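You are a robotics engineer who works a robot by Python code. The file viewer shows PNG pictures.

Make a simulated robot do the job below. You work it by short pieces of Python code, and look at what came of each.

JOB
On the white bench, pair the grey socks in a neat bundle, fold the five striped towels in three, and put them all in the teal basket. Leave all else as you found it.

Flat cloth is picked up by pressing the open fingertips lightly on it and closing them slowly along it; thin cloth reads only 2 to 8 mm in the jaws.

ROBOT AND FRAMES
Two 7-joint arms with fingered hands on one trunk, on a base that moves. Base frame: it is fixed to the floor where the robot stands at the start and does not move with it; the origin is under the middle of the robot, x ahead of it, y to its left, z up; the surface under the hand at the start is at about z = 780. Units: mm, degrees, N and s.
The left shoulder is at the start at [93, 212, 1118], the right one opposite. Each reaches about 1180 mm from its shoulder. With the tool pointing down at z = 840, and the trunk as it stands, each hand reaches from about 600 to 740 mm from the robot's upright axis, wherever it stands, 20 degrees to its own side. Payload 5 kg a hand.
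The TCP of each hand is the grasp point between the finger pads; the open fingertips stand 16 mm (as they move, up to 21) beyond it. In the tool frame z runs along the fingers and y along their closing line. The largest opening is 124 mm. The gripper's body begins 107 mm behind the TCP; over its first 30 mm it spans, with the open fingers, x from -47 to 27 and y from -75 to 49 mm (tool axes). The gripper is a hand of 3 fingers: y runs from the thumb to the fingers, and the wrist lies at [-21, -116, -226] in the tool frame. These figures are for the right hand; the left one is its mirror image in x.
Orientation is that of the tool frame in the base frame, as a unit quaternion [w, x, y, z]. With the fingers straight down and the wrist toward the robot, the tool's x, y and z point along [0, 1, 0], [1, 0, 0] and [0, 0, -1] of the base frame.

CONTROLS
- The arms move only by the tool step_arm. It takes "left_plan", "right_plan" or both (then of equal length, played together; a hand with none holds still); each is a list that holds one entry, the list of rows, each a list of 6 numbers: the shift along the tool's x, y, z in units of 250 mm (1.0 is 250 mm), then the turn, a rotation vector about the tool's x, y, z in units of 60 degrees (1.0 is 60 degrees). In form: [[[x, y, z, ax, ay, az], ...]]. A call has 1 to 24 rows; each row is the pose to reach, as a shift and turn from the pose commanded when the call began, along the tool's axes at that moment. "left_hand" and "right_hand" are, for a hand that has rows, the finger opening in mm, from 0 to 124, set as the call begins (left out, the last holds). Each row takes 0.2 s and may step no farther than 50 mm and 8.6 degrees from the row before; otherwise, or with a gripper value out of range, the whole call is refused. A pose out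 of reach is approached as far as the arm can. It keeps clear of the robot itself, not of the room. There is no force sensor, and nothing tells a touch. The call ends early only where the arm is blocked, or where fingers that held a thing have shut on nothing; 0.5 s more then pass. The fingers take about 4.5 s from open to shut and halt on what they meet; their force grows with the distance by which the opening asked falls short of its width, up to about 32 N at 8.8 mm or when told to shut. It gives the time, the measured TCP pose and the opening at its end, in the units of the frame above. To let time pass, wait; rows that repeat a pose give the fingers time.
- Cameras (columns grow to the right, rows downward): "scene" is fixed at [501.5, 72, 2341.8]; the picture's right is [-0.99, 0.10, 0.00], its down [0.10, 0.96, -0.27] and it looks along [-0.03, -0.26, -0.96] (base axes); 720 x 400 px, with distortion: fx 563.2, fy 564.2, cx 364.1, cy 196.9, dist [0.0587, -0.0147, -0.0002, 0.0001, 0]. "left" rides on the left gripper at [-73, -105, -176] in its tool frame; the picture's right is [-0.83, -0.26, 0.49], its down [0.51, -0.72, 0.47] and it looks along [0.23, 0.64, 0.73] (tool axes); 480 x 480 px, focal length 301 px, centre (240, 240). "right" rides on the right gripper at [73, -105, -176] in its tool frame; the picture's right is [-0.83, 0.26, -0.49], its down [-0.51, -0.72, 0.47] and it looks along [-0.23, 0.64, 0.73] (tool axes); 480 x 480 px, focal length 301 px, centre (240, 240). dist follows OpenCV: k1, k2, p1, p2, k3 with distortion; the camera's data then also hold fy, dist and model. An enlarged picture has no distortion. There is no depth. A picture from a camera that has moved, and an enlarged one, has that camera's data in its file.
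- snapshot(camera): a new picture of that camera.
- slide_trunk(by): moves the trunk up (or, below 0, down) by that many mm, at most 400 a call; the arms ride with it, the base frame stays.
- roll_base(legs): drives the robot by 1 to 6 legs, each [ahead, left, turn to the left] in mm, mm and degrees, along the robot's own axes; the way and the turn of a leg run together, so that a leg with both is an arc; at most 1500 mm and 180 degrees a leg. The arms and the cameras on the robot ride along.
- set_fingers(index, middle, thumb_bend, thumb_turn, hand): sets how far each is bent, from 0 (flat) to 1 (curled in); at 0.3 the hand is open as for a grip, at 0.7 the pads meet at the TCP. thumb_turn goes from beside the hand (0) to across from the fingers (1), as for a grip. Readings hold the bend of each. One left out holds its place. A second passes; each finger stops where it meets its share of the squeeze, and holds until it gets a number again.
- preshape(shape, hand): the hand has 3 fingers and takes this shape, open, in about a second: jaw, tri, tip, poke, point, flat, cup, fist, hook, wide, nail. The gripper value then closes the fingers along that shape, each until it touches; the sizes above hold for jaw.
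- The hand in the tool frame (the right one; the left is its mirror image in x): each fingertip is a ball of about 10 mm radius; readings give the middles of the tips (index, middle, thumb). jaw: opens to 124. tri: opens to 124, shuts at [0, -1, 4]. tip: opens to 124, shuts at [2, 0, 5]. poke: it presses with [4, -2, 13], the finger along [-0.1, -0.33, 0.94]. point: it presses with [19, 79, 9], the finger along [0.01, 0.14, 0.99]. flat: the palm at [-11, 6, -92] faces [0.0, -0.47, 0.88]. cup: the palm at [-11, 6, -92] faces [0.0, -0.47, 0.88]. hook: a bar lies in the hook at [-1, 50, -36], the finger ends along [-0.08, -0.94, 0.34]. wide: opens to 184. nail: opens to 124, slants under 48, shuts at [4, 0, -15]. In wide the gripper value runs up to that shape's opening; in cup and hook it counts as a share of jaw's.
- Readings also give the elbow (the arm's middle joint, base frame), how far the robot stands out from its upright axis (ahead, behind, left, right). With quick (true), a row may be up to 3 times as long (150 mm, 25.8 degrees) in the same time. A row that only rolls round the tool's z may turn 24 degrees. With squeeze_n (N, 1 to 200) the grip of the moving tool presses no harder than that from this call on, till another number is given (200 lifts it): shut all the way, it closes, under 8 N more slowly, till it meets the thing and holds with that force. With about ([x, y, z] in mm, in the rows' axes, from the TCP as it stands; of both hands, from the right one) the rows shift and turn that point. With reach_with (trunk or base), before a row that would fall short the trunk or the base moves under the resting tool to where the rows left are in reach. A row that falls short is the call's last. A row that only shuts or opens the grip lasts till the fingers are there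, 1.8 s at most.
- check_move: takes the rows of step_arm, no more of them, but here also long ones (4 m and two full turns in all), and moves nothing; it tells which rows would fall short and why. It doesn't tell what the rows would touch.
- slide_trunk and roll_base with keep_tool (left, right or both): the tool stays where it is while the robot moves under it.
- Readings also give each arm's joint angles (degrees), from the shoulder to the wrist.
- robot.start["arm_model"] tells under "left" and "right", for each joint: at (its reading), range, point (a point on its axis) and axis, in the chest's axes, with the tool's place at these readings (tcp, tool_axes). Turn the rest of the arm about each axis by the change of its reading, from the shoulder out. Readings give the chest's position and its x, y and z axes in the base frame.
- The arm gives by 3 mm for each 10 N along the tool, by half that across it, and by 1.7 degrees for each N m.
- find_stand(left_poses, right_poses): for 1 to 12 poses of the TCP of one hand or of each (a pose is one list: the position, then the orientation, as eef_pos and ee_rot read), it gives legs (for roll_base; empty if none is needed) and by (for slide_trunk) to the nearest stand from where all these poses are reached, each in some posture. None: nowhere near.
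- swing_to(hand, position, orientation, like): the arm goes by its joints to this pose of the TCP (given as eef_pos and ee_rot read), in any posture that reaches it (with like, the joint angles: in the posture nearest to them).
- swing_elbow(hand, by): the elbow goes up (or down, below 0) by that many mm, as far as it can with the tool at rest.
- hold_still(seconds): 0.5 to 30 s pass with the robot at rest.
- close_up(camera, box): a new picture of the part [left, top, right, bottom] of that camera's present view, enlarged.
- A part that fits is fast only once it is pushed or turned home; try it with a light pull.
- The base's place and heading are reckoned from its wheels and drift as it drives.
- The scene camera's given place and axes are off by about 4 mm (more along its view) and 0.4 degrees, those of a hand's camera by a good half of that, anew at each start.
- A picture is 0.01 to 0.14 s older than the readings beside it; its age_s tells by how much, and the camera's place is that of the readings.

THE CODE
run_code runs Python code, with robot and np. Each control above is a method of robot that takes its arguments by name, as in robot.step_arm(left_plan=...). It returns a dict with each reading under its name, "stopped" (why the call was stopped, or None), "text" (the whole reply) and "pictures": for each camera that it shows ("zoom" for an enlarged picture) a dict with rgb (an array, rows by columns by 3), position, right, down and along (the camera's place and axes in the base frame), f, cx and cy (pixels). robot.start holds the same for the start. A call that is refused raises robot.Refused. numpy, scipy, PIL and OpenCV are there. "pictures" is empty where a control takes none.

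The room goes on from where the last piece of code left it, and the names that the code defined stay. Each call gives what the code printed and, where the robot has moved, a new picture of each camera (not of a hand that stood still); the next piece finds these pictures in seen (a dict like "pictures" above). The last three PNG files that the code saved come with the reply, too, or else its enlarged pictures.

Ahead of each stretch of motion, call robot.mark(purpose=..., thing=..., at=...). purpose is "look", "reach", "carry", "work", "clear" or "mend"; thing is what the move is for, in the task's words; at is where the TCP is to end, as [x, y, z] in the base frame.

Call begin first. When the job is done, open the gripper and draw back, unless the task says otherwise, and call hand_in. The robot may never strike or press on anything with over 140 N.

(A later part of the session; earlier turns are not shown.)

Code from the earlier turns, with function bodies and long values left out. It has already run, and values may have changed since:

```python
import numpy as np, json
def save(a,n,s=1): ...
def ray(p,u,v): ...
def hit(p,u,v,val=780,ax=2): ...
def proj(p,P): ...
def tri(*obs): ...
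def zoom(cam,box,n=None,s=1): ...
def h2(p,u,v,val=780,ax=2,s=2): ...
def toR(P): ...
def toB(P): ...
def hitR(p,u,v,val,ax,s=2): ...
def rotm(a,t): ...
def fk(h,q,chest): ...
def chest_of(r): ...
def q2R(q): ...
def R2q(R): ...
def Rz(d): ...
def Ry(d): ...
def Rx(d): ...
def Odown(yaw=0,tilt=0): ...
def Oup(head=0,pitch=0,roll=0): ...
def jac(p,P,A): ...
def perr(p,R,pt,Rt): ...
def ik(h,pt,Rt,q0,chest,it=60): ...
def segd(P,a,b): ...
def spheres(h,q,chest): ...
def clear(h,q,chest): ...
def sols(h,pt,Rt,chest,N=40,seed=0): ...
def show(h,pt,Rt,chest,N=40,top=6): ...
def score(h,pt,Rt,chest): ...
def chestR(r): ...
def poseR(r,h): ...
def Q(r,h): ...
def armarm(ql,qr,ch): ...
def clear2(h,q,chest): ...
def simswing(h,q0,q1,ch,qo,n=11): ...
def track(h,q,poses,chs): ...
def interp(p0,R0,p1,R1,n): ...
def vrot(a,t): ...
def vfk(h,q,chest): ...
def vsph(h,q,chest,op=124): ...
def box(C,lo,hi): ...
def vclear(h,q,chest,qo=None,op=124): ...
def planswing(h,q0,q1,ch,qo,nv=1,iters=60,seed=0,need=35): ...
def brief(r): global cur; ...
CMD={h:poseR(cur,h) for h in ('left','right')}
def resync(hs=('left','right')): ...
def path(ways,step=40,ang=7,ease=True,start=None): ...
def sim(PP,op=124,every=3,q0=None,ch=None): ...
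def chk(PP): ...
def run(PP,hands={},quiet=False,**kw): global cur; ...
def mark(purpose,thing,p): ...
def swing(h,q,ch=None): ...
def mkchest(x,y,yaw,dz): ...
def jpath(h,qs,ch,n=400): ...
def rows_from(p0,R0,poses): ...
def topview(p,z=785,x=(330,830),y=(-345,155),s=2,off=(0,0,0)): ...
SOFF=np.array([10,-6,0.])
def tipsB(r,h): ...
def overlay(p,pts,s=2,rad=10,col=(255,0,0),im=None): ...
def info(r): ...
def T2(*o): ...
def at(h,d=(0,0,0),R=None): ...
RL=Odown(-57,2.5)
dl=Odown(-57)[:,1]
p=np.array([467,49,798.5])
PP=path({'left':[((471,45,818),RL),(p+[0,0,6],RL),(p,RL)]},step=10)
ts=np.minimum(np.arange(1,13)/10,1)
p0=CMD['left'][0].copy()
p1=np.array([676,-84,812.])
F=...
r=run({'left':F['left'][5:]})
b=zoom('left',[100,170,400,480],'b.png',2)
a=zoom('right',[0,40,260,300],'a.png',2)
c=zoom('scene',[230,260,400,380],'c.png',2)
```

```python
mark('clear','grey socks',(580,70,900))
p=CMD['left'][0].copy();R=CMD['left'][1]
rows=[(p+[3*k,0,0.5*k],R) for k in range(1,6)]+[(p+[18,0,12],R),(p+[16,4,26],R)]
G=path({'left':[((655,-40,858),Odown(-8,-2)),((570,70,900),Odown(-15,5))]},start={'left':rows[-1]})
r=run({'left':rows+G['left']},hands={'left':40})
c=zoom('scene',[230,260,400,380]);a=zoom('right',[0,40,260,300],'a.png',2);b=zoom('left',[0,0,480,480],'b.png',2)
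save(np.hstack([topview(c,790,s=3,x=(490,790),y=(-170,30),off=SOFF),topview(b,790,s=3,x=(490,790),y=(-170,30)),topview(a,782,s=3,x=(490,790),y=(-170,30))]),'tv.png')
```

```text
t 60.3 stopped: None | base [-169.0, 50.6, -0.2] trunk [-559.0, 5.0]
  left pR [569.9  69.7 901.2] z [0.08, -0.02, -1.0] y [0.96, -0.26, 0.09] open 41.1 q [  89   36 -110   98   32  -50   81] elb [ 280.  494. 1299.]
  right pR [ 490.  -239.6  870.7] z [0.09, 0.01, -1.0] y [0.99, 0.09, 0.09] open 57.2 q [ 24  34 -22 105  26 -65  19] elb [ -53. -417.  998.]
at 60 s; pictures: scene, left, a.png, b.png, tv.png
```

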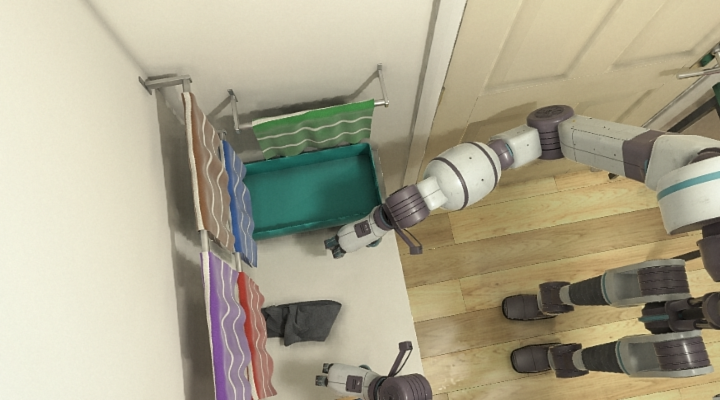

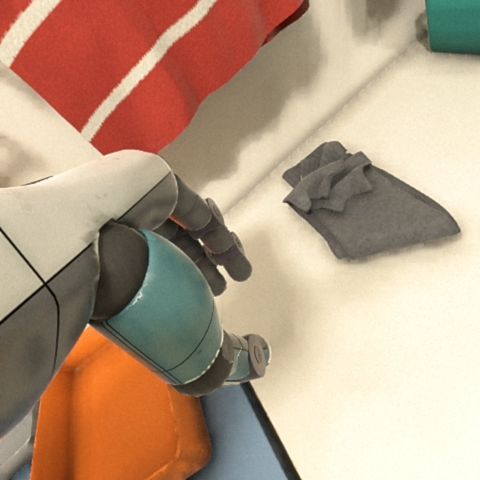

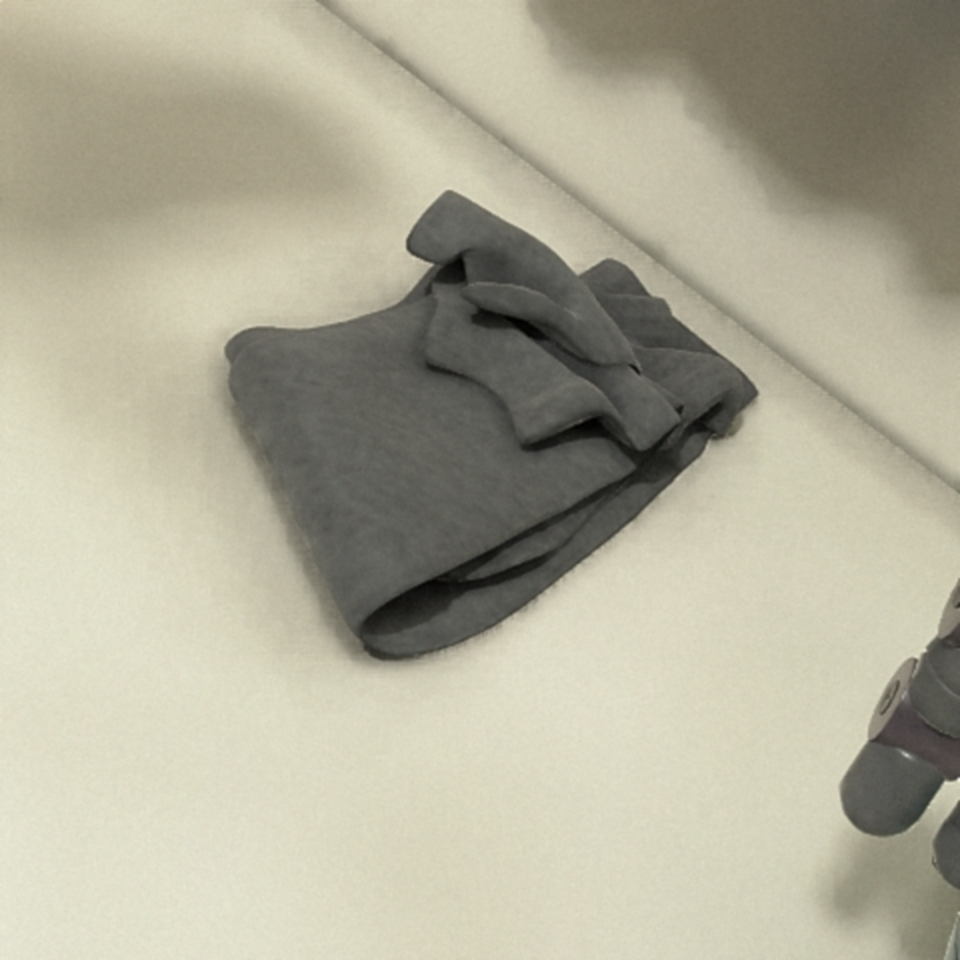

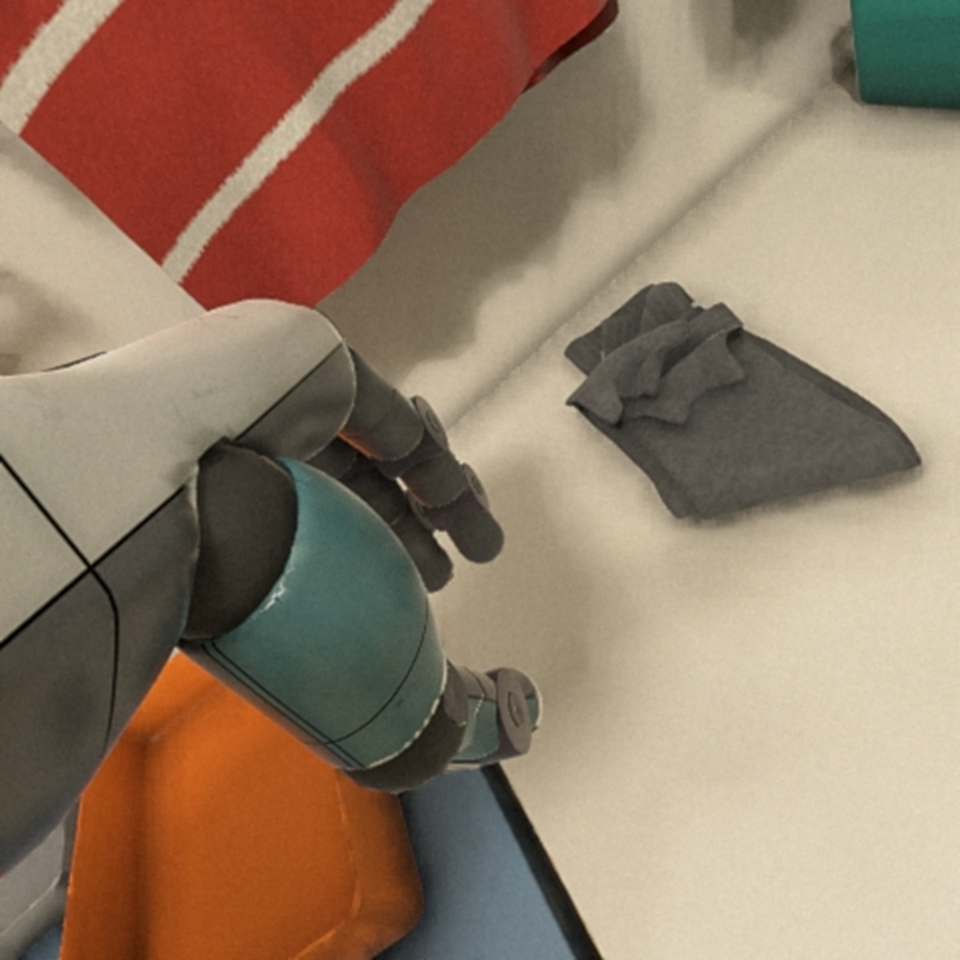

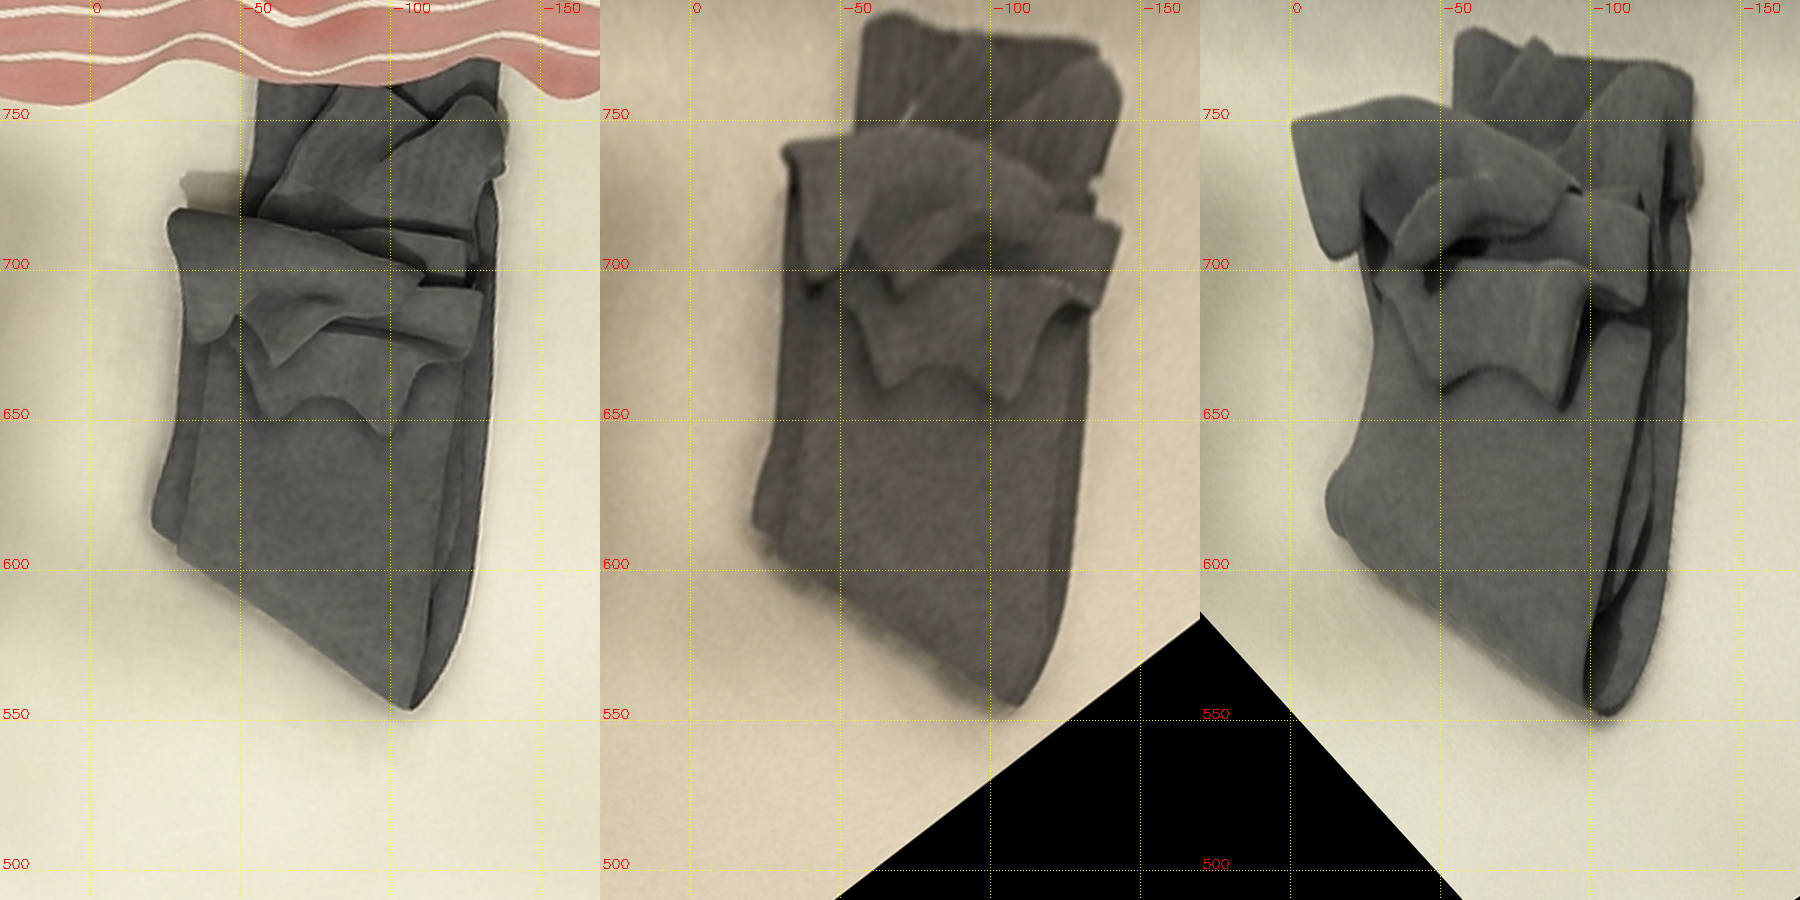

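```python
mark('reach','grey socks',(600,-75,793))
RR=Odown(-22,9);dr=Odown(-22)[:,1]
p=np.array([581,-68,791.])
PP=path({'right':[((555,-110,850),Odown(-15,8)),(p+[-2,0,25],RR),(p+[0,0,5],RR),(p,RR)]},step=30)
sim(PP)
r=run(PP,hands={'right':50},quiet=True);info(r)
a=zoom('right',[60,170,380,480],'a.png',2);b=zoom('left',[260,100,480,320],'b.png',2)
```

```text
2 r [ 517. -183.  866.] [ 26  26 -24 103  13 -69  28] e 0 elb [ -23. -356.  971.] (89, 'wall', 'elbow') 94
5 r [ 554. -112.  851.] [ 29  15 -28  97  -5 -73  40] e 0 elb [  13. -268.  950.] (87, 'bench', 'th') 20
8 r [581. -68. 801.] [ 31   8 -30  86 -16 -71  49] e 0 elb [  32. -208.  946.] (36, 'bench', 'th') 4
9 r [581. -68. 791.] [ 30   8 -30  85 -17 -70  50] e 0 elb [  31. -207.  945.] (26, 'bench', 'th') 4
   left err [-1.1  0.5  0.7] tips [[-8.8, 30.4, 4.7], [14.9, 29.8, 5.1], [0.4, -30.6, 4.6]] [0.57, 0.57, 0.56, 1.0] 41.1
   right err [-0.7  0.7  5.7] tips [[9.0, 33.7, 4.9], [-16.3, 34.5, 3.9], [-0.6, -33.8, 2.8]] [0.54, 0.54, 0.53, 1.0] 50.6
at 63 s; pictures: scene, right, a.png, b.png
```

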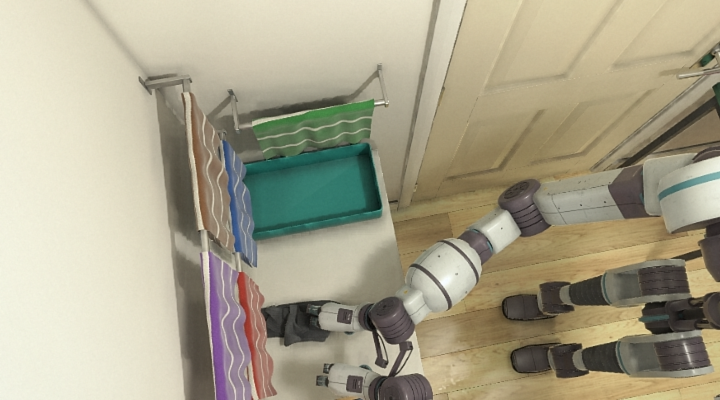

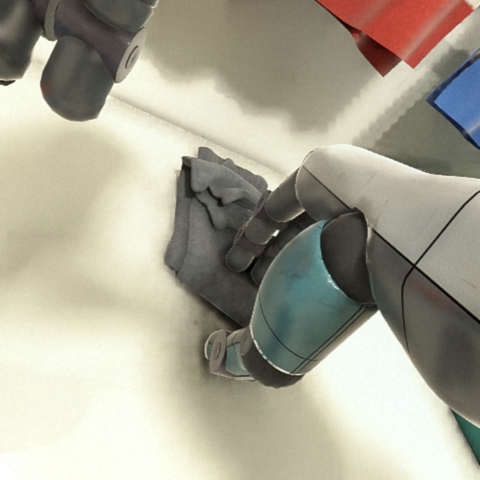

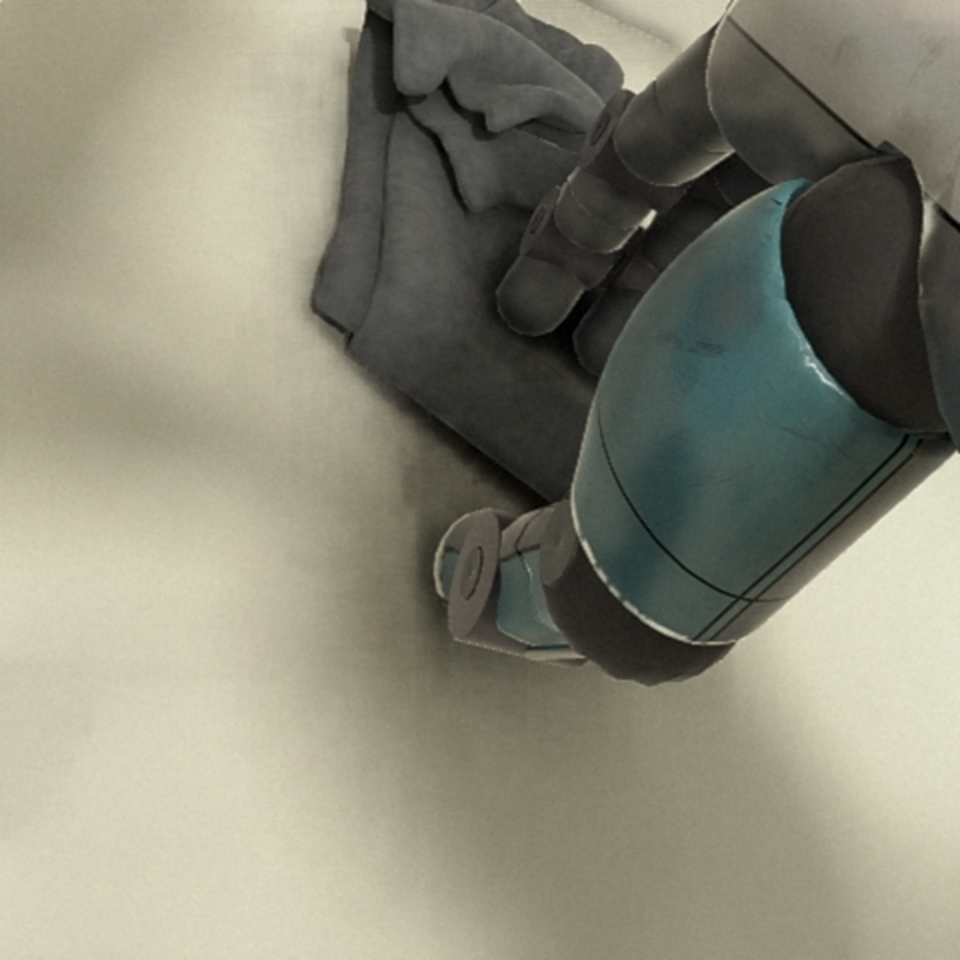

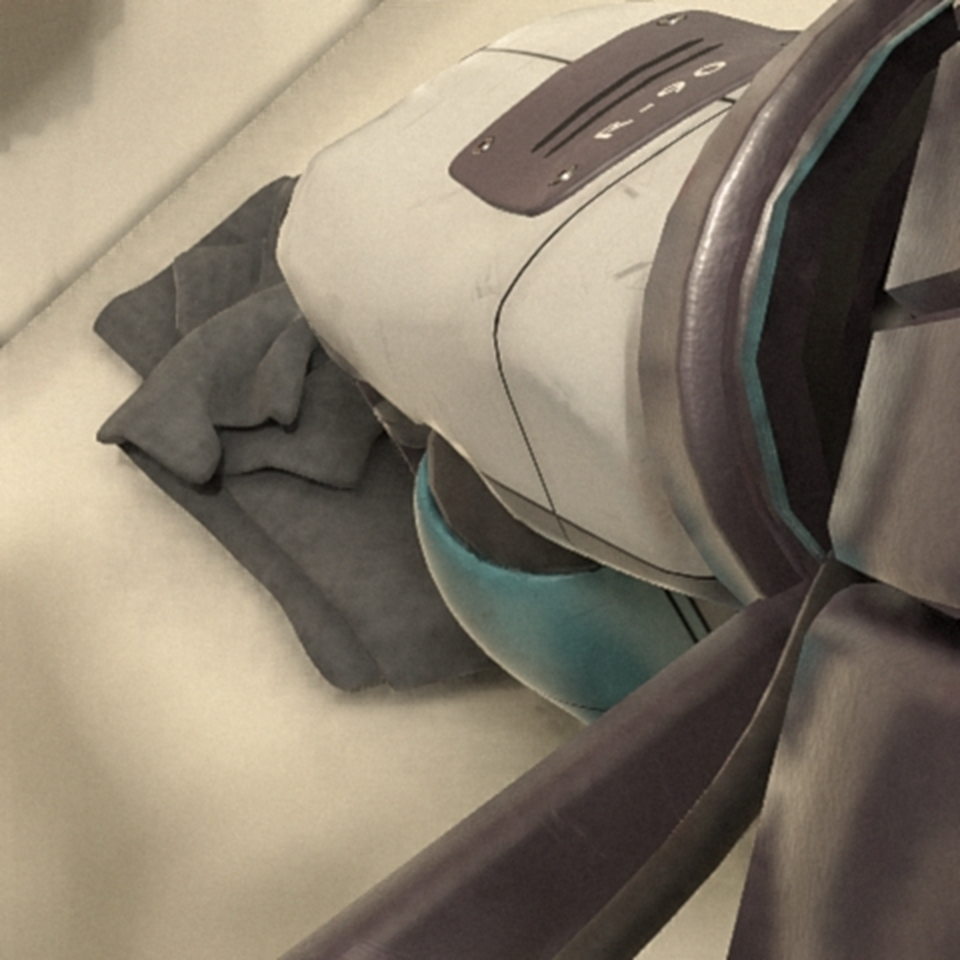

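```python
mark('work','grey socks',(710,-85,830))
p=np.array([581,-68,793.]);ts=np.minimum(np.arange(1,12)/9,1)
pl,Rl=CMD['left']
LL=interp(pl,Rl,np.array([560,130,1010.]),Odown(-15,20),11)
r=run({'right':[(p+dr*22*t,RR) for t in ts],'left':LL},hands={'right':0},quiet=True);info(r)
p0=CMD['right'][0].copy()
r=run(path({'right':[(p0+[-8,1,8],RR),(p0+[-45,3,22],Odown(-18,9))]},step=14));info(r)
a=zoom('right',[60,120,380,440],'a.png',2);c=zoom('scene',[230,260,400,380],'c.png',2);b=zoom('left',[240,160,480,400],'b.png',2)
```

```text
left err [-0.2 -0.1  1.2] tips [[-8.8, 30.4, 4.7], [14.9, 29.8, 5.1], [0.4, -30.6, 4.6]] [0.57, 0.57, 0.56, 1.0] 41.1
   right err [0.7 0.4 3.9] tips [[8.9, 3.5, 5.1], [-14.9, 7.5, 5.1], [-1.3, -16.0, 4.0]] [0.7, 0.7, 0.7, 1.0] 0.0
t 67.2 stopped: None | base [-169.1, 50.7, -0.2] trunk [-559.0, 5.0]
  left pR [ 560.2  130.  1011. ] z [0.33, -0.08, -0.94] y [0.91, -0.25, 0.34] open 41.1 q [  91   49 -106  113   16  -53   87] elb [ 223.  585. 1325.]
  right pR [556.2 -73.4 817.1] z [0.15, -0.05, -0.99] y [0.94, -0.31, 0.16] open 0.0 q [ 32  16 -37  93  -9 -73  53] elb [  29. -271.  959.]
   left err [0.2 0.  1. ] tips [[-8.8, 30.4, 4.7], [14.9, 29.8, 5.1], [0.4, -30.6, 4.6]] [0.57, 0.57, 0.56, 1.0] 41.1
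   right err [-0.2 -0.1  2.1] tips [[7.7, 4.7, 5.6], [-14.9, 7.5, 5.1], [-1.3, -16.0, 4.0]] [0.69, 0.71, 0.69, 1.0] 0.0
at 67 s; pictures: scene, right, left, a.png, c.png, b.png
```

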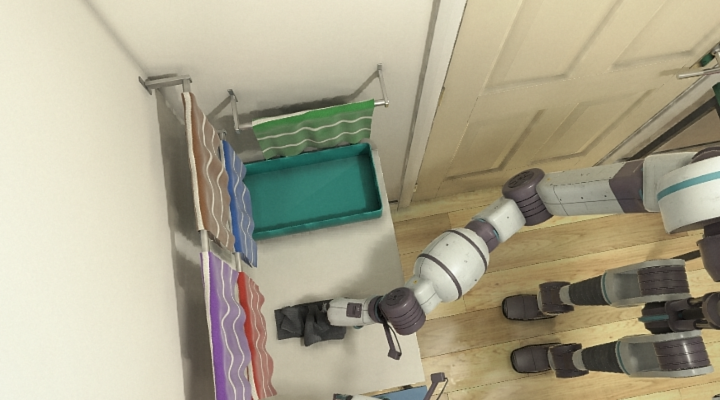

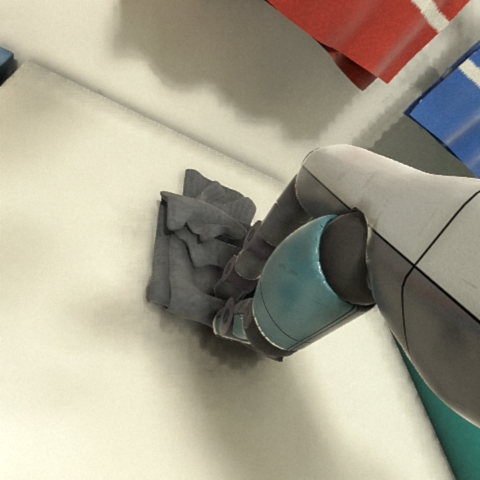

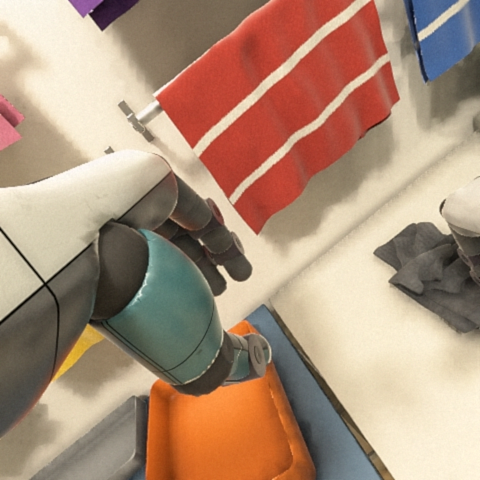

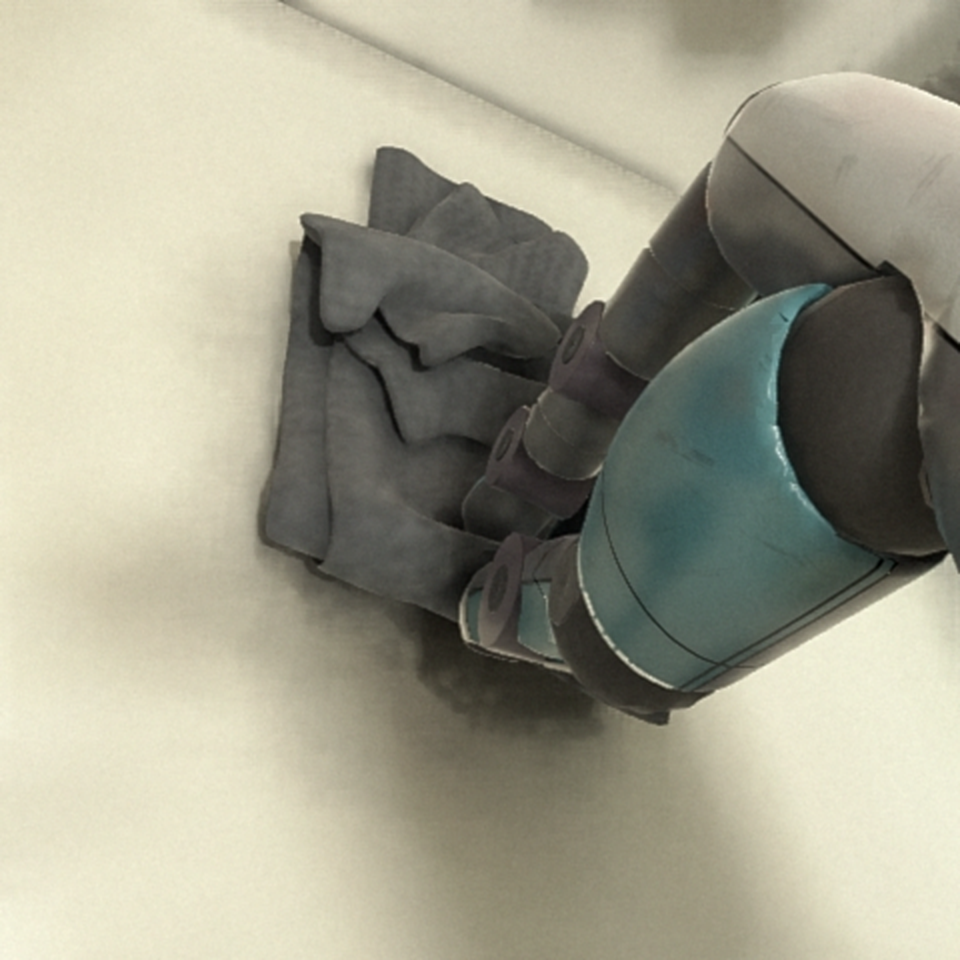

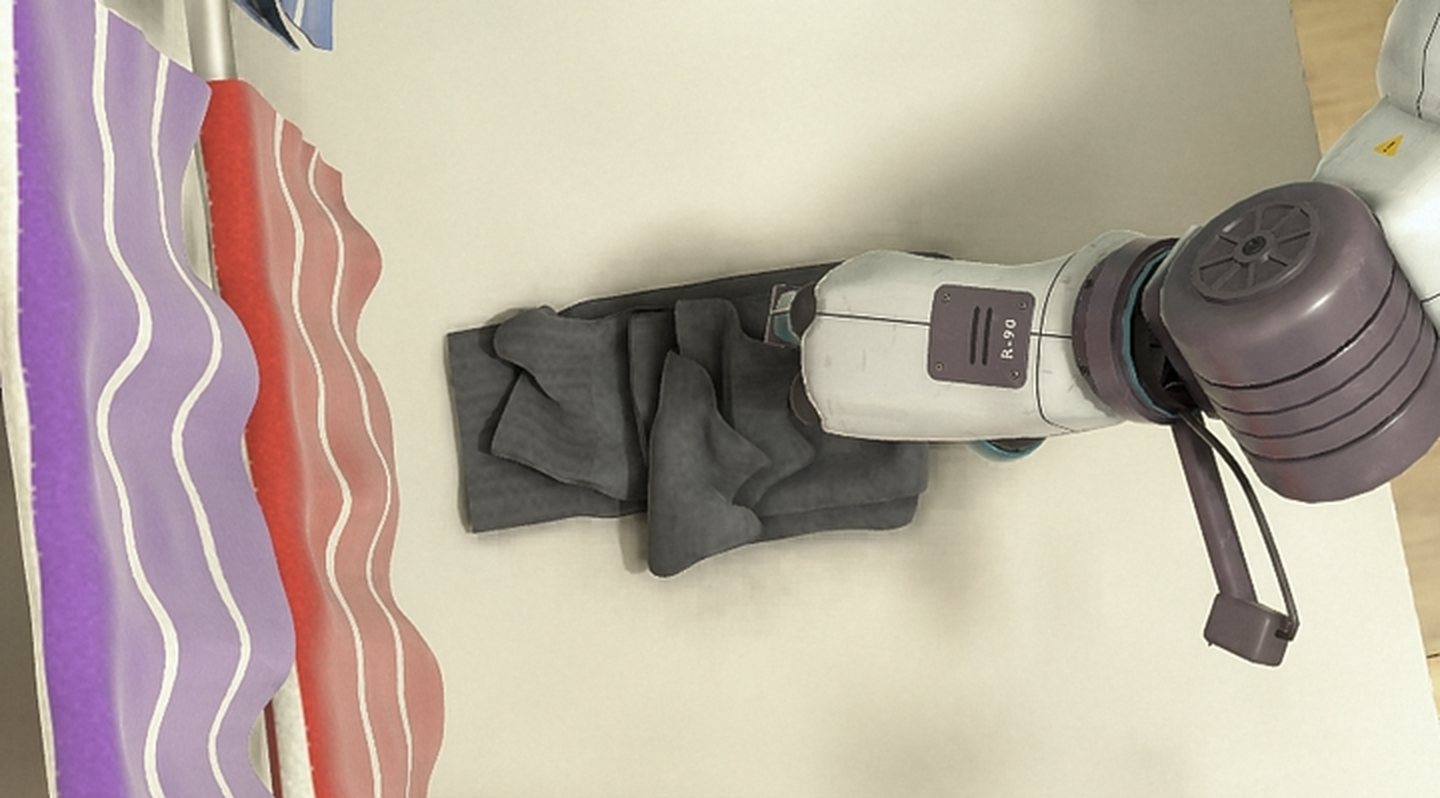

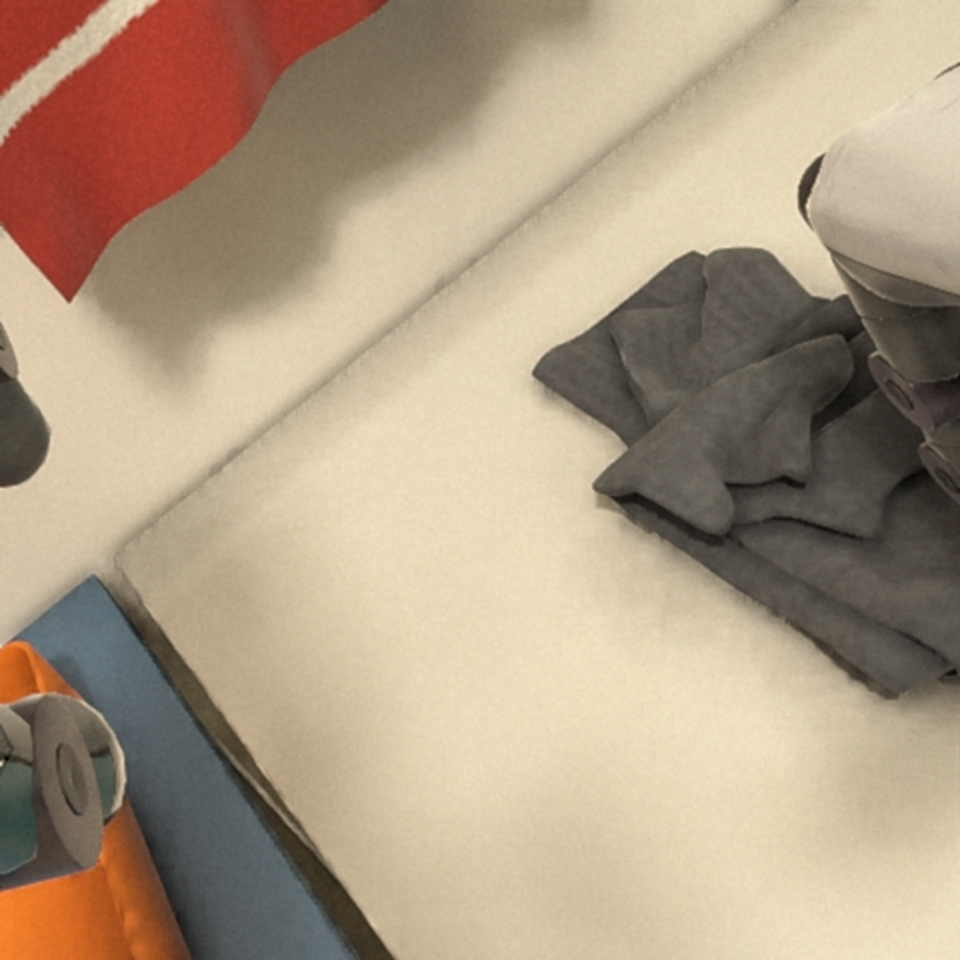

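```python
mark('work','grey socks',(696,-86,818))
F=path({'right':[((590,-76,852),Odown(-12,5)),((628,-80,872),Odown(-5,0)),((668,-84,850),Odown(2,-3)),((697,-87,820),Odown(5,-4))]},step=20)
r=run(F);info(r)
a=zoom('right',[60,150,380,470],'a.png',2);b=zoom('left',[260,150,480,370],'b.png',2)
```

```text
t 70.2 stopped: None | base [-169.1, 50.6, -0.2] trunk [-559.0, 5.0]
  left pR [ 560.3  129.8 1011. ] z [0.33, -0.08, -0.94] y [0.91, -0.25, 0.34] open 41.1 q [  91   49 -106  113   16  -53   87] elb [ 224.  584. 1325.]
  right pR [696.9 -87.6 821.3] z [-0.07, -0.01, -1.0] y [0.99, 0.09, -0.07] open 0.0 q [ 53  10 -36  58  23 -62  16] elb [ 175. -241. 1060.]
   left err [ 0.3 -0.2  1. ] tips [[-8.8, 30.4, 4.7], [14.9, 29.8, 5.1], [0.4, -30.6, 4.6]] [0.57, 0.57, 0.56, 1.0] 41.1
   right err [-0.1 -0.6  1.3] tips [[7.7, 4.7, 5.6], [-16.4, 5.3, 3.9], [0.3, -16.0, 5.4]] [0.69, 0.71, 0.69, 1.0] 0.0
at 71 s; pictures: scene, right, a.png, b.png
```

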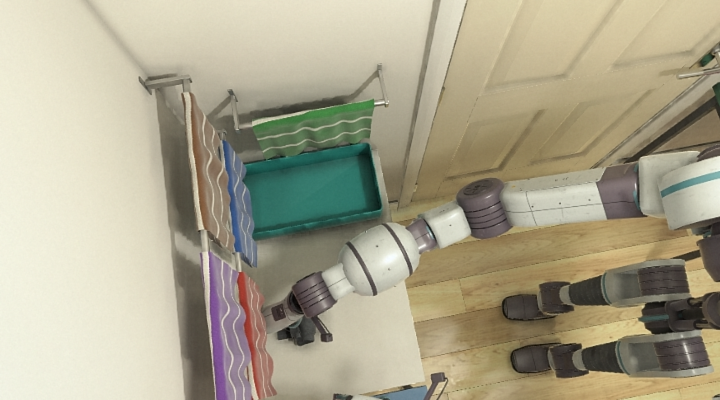

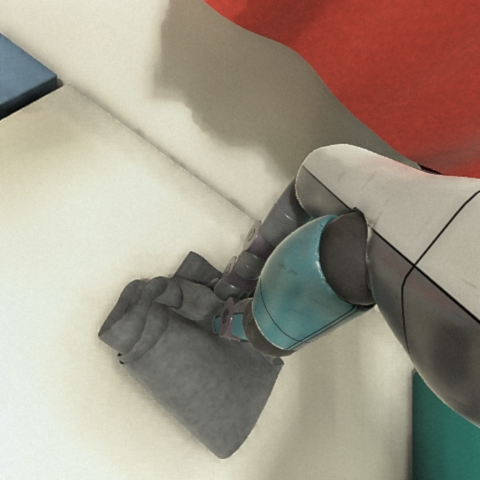

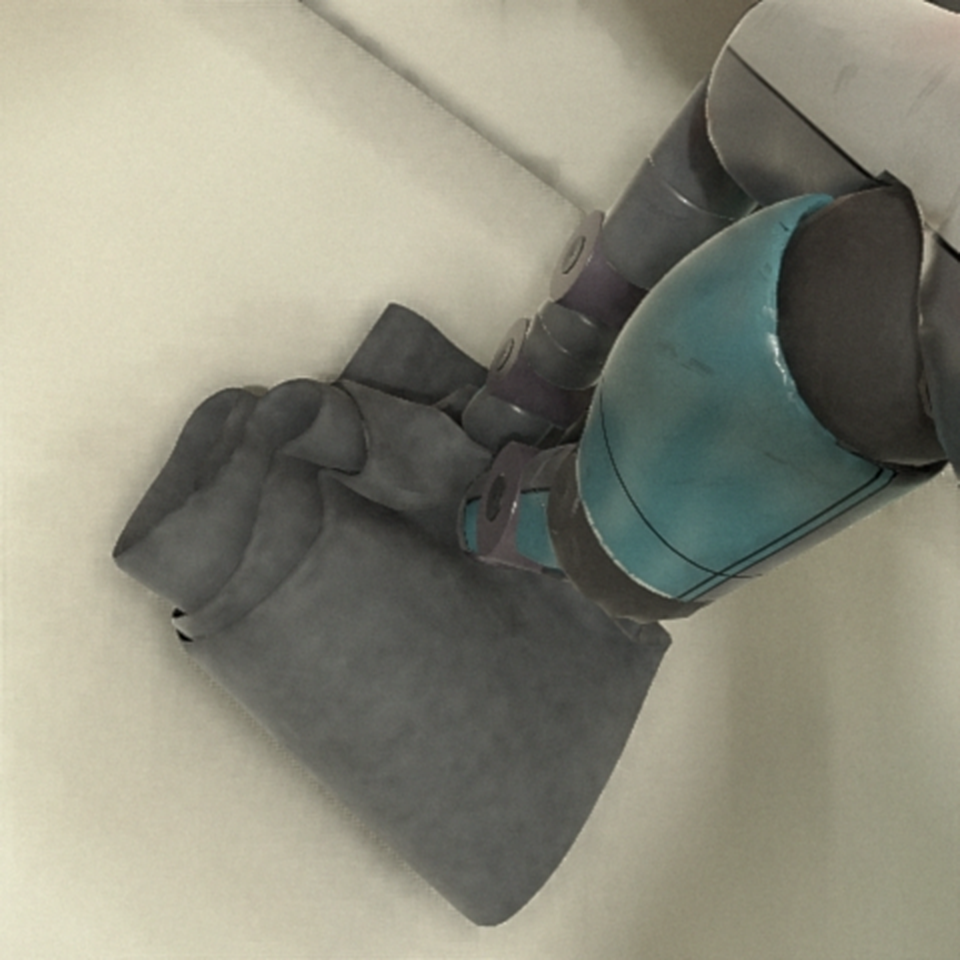

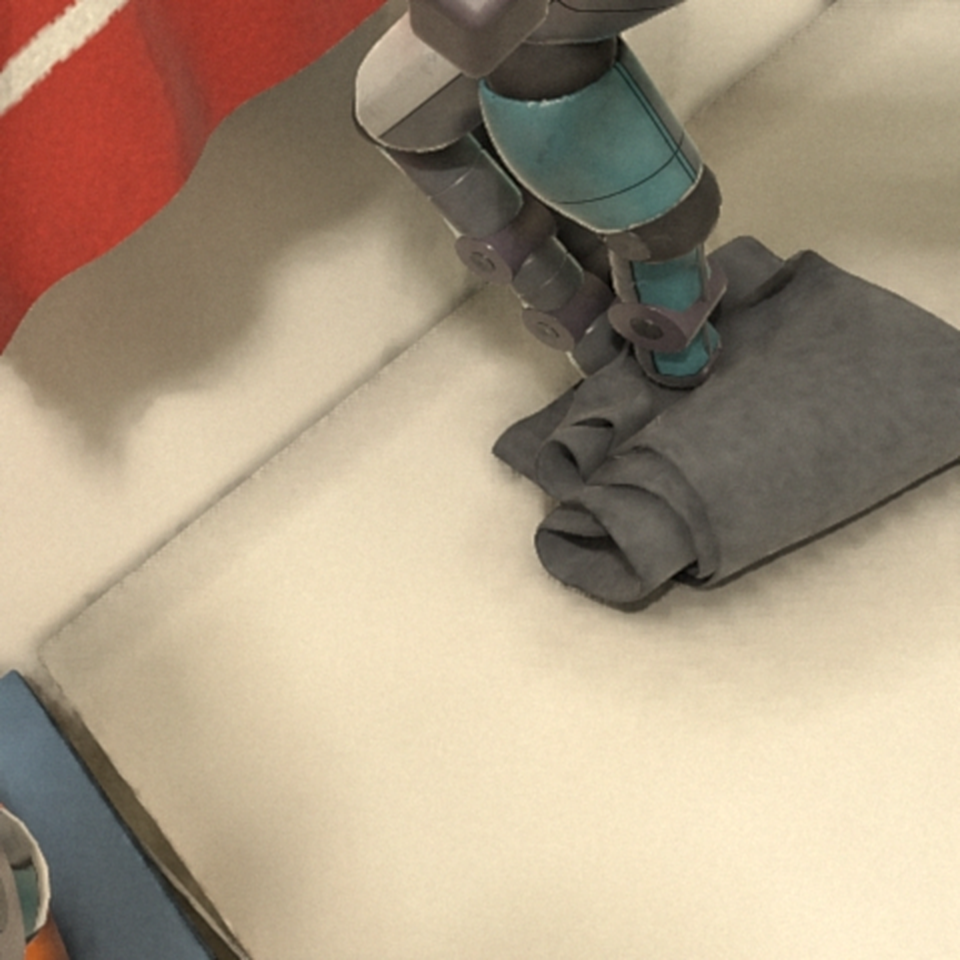

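```python
RR=Odown(5,2)
r=run({'right':[(np.array([704,-88,815.]),Odown(5,-1)),(np.array([710,-88,811.]),RR)]},quiet=True)
mark('clear','grey socks',(560,-170,960))
p=CMD['right'][0].copy()
rows=[(p+[2*k,0,0.5*k],RR) for k in range(1,5)]+[(p+[9,0,10],Odown(5,6)),(p+[4,0,26],Odown(5,11))]
G=path({'right':[((655,-115,880),Odown(3,22)),((570,-170,985),Odown(0,35))]},start={'right':rows[-1]})
r=run({'right':rows+G['right']},hands={'right':34})
c=zoom('scene',[230,270,360,370],'c.png',2);b=zoom('left',[300,180,480,360],'b.png',2);a=zoom('right',[0,0,480,480],'a.png',2)
```

```text
t 78.0 stopped: None | base [-169.1, 50.6, -0.2] trunk [-559.0, 5.0]
  left pR [ 560.6  129.9 1010.7] z [0.33, -0.08, -0.94] y [0.91, -0.25, 0.34] open 41.1 q [  91   49 -106  113   16  -53   87] elb [ 224.  584. 1325.]
  right pR [ 570.2 -170.2  986.4] z [0.57, -0.0, -0.82] y [0.82, 0.0, 0.57] open 35.6 q [ 24  28 -24 110  -2 -48  35] elb [ -39. -366.  971.]
at 79 s; pictures: scene, right, c.png, b.png, a.png
```

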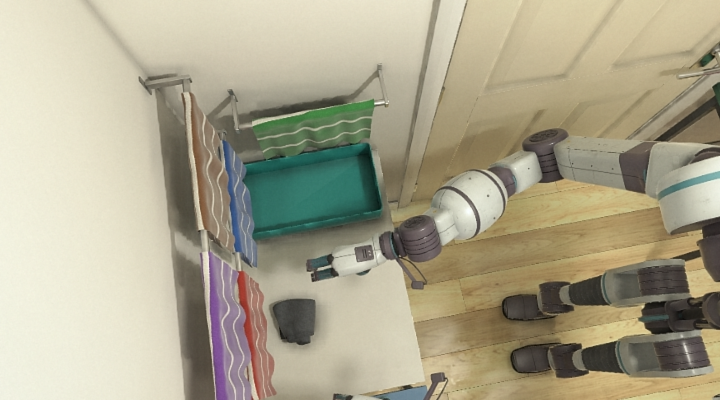

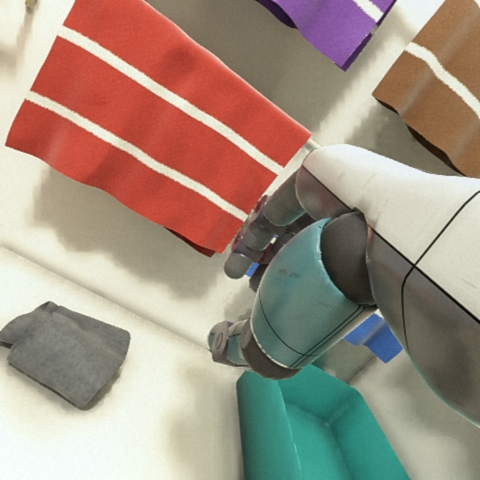

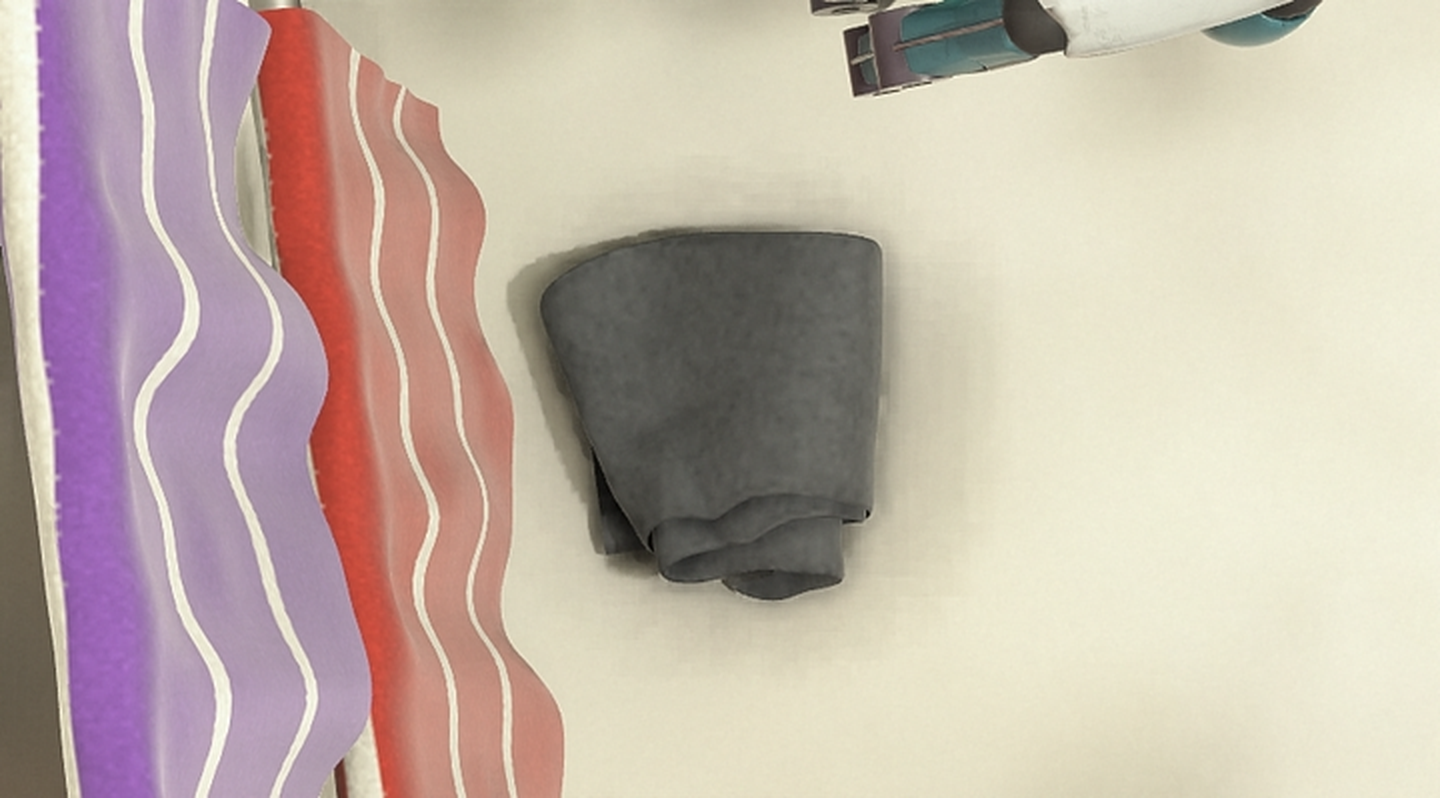

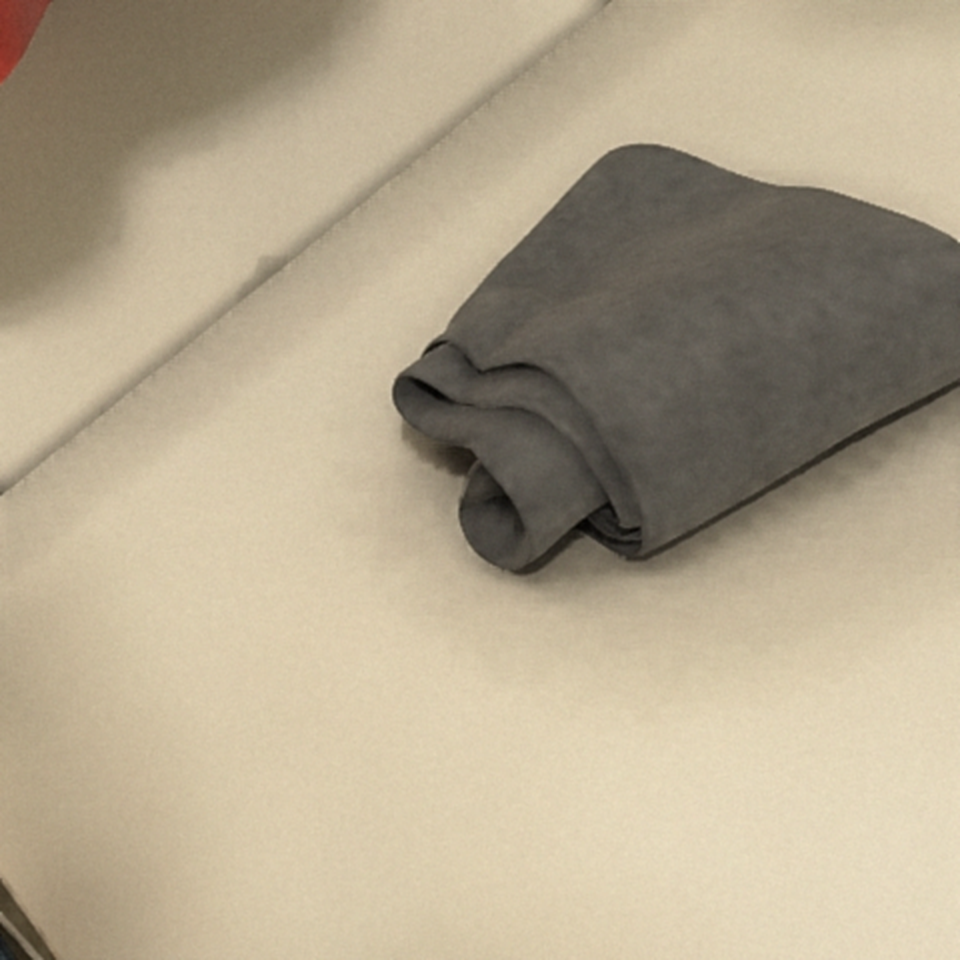

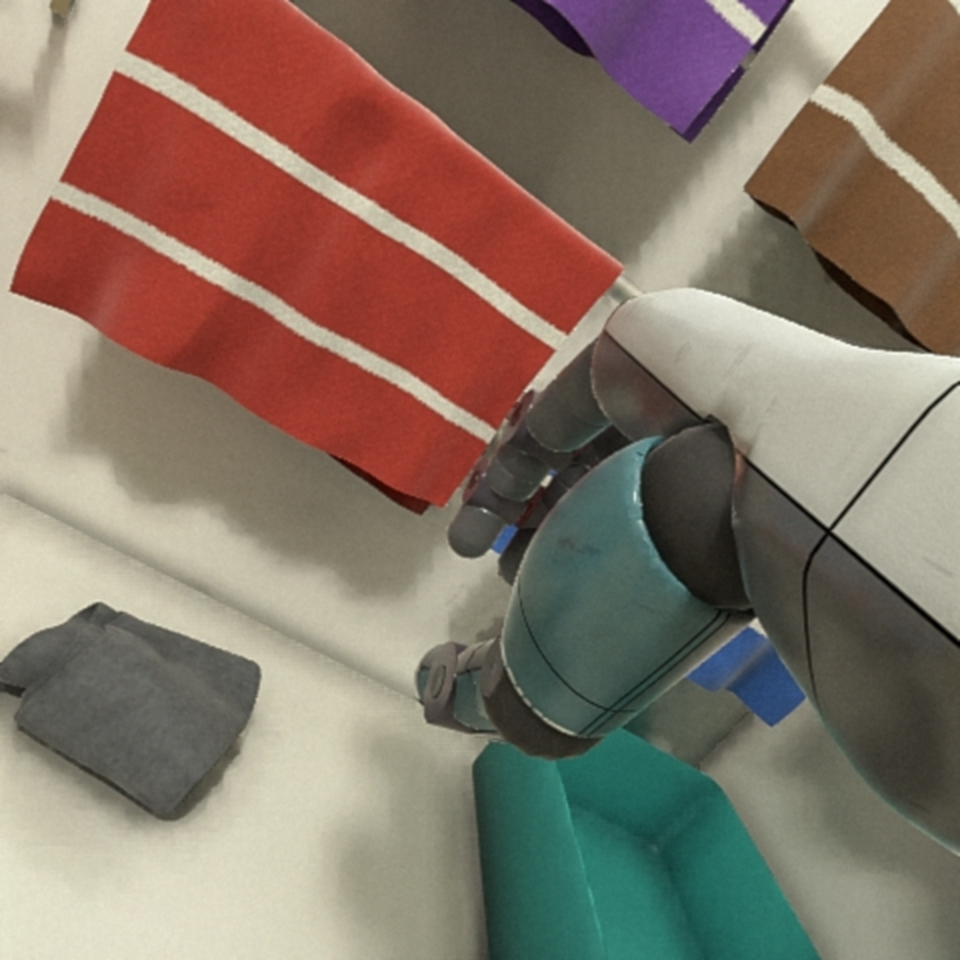

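```python
ra=a;lb=zoom('left',[0,0,480,480],'b.png',2);sc=zoom('scene',[150,195,330,400],'c.png',2);sd=zoom('scene',[130,55,400,205],'d.png',2)
print(sc['f'],sc['cx'],sc['cy'],sd['f'],sd['cx'],sd['cy'])
```

```text
1104.8 601.4 3.6 1505.6 621.9 376.9
at 79 s; pictures: b.png, c.png, d.png
```

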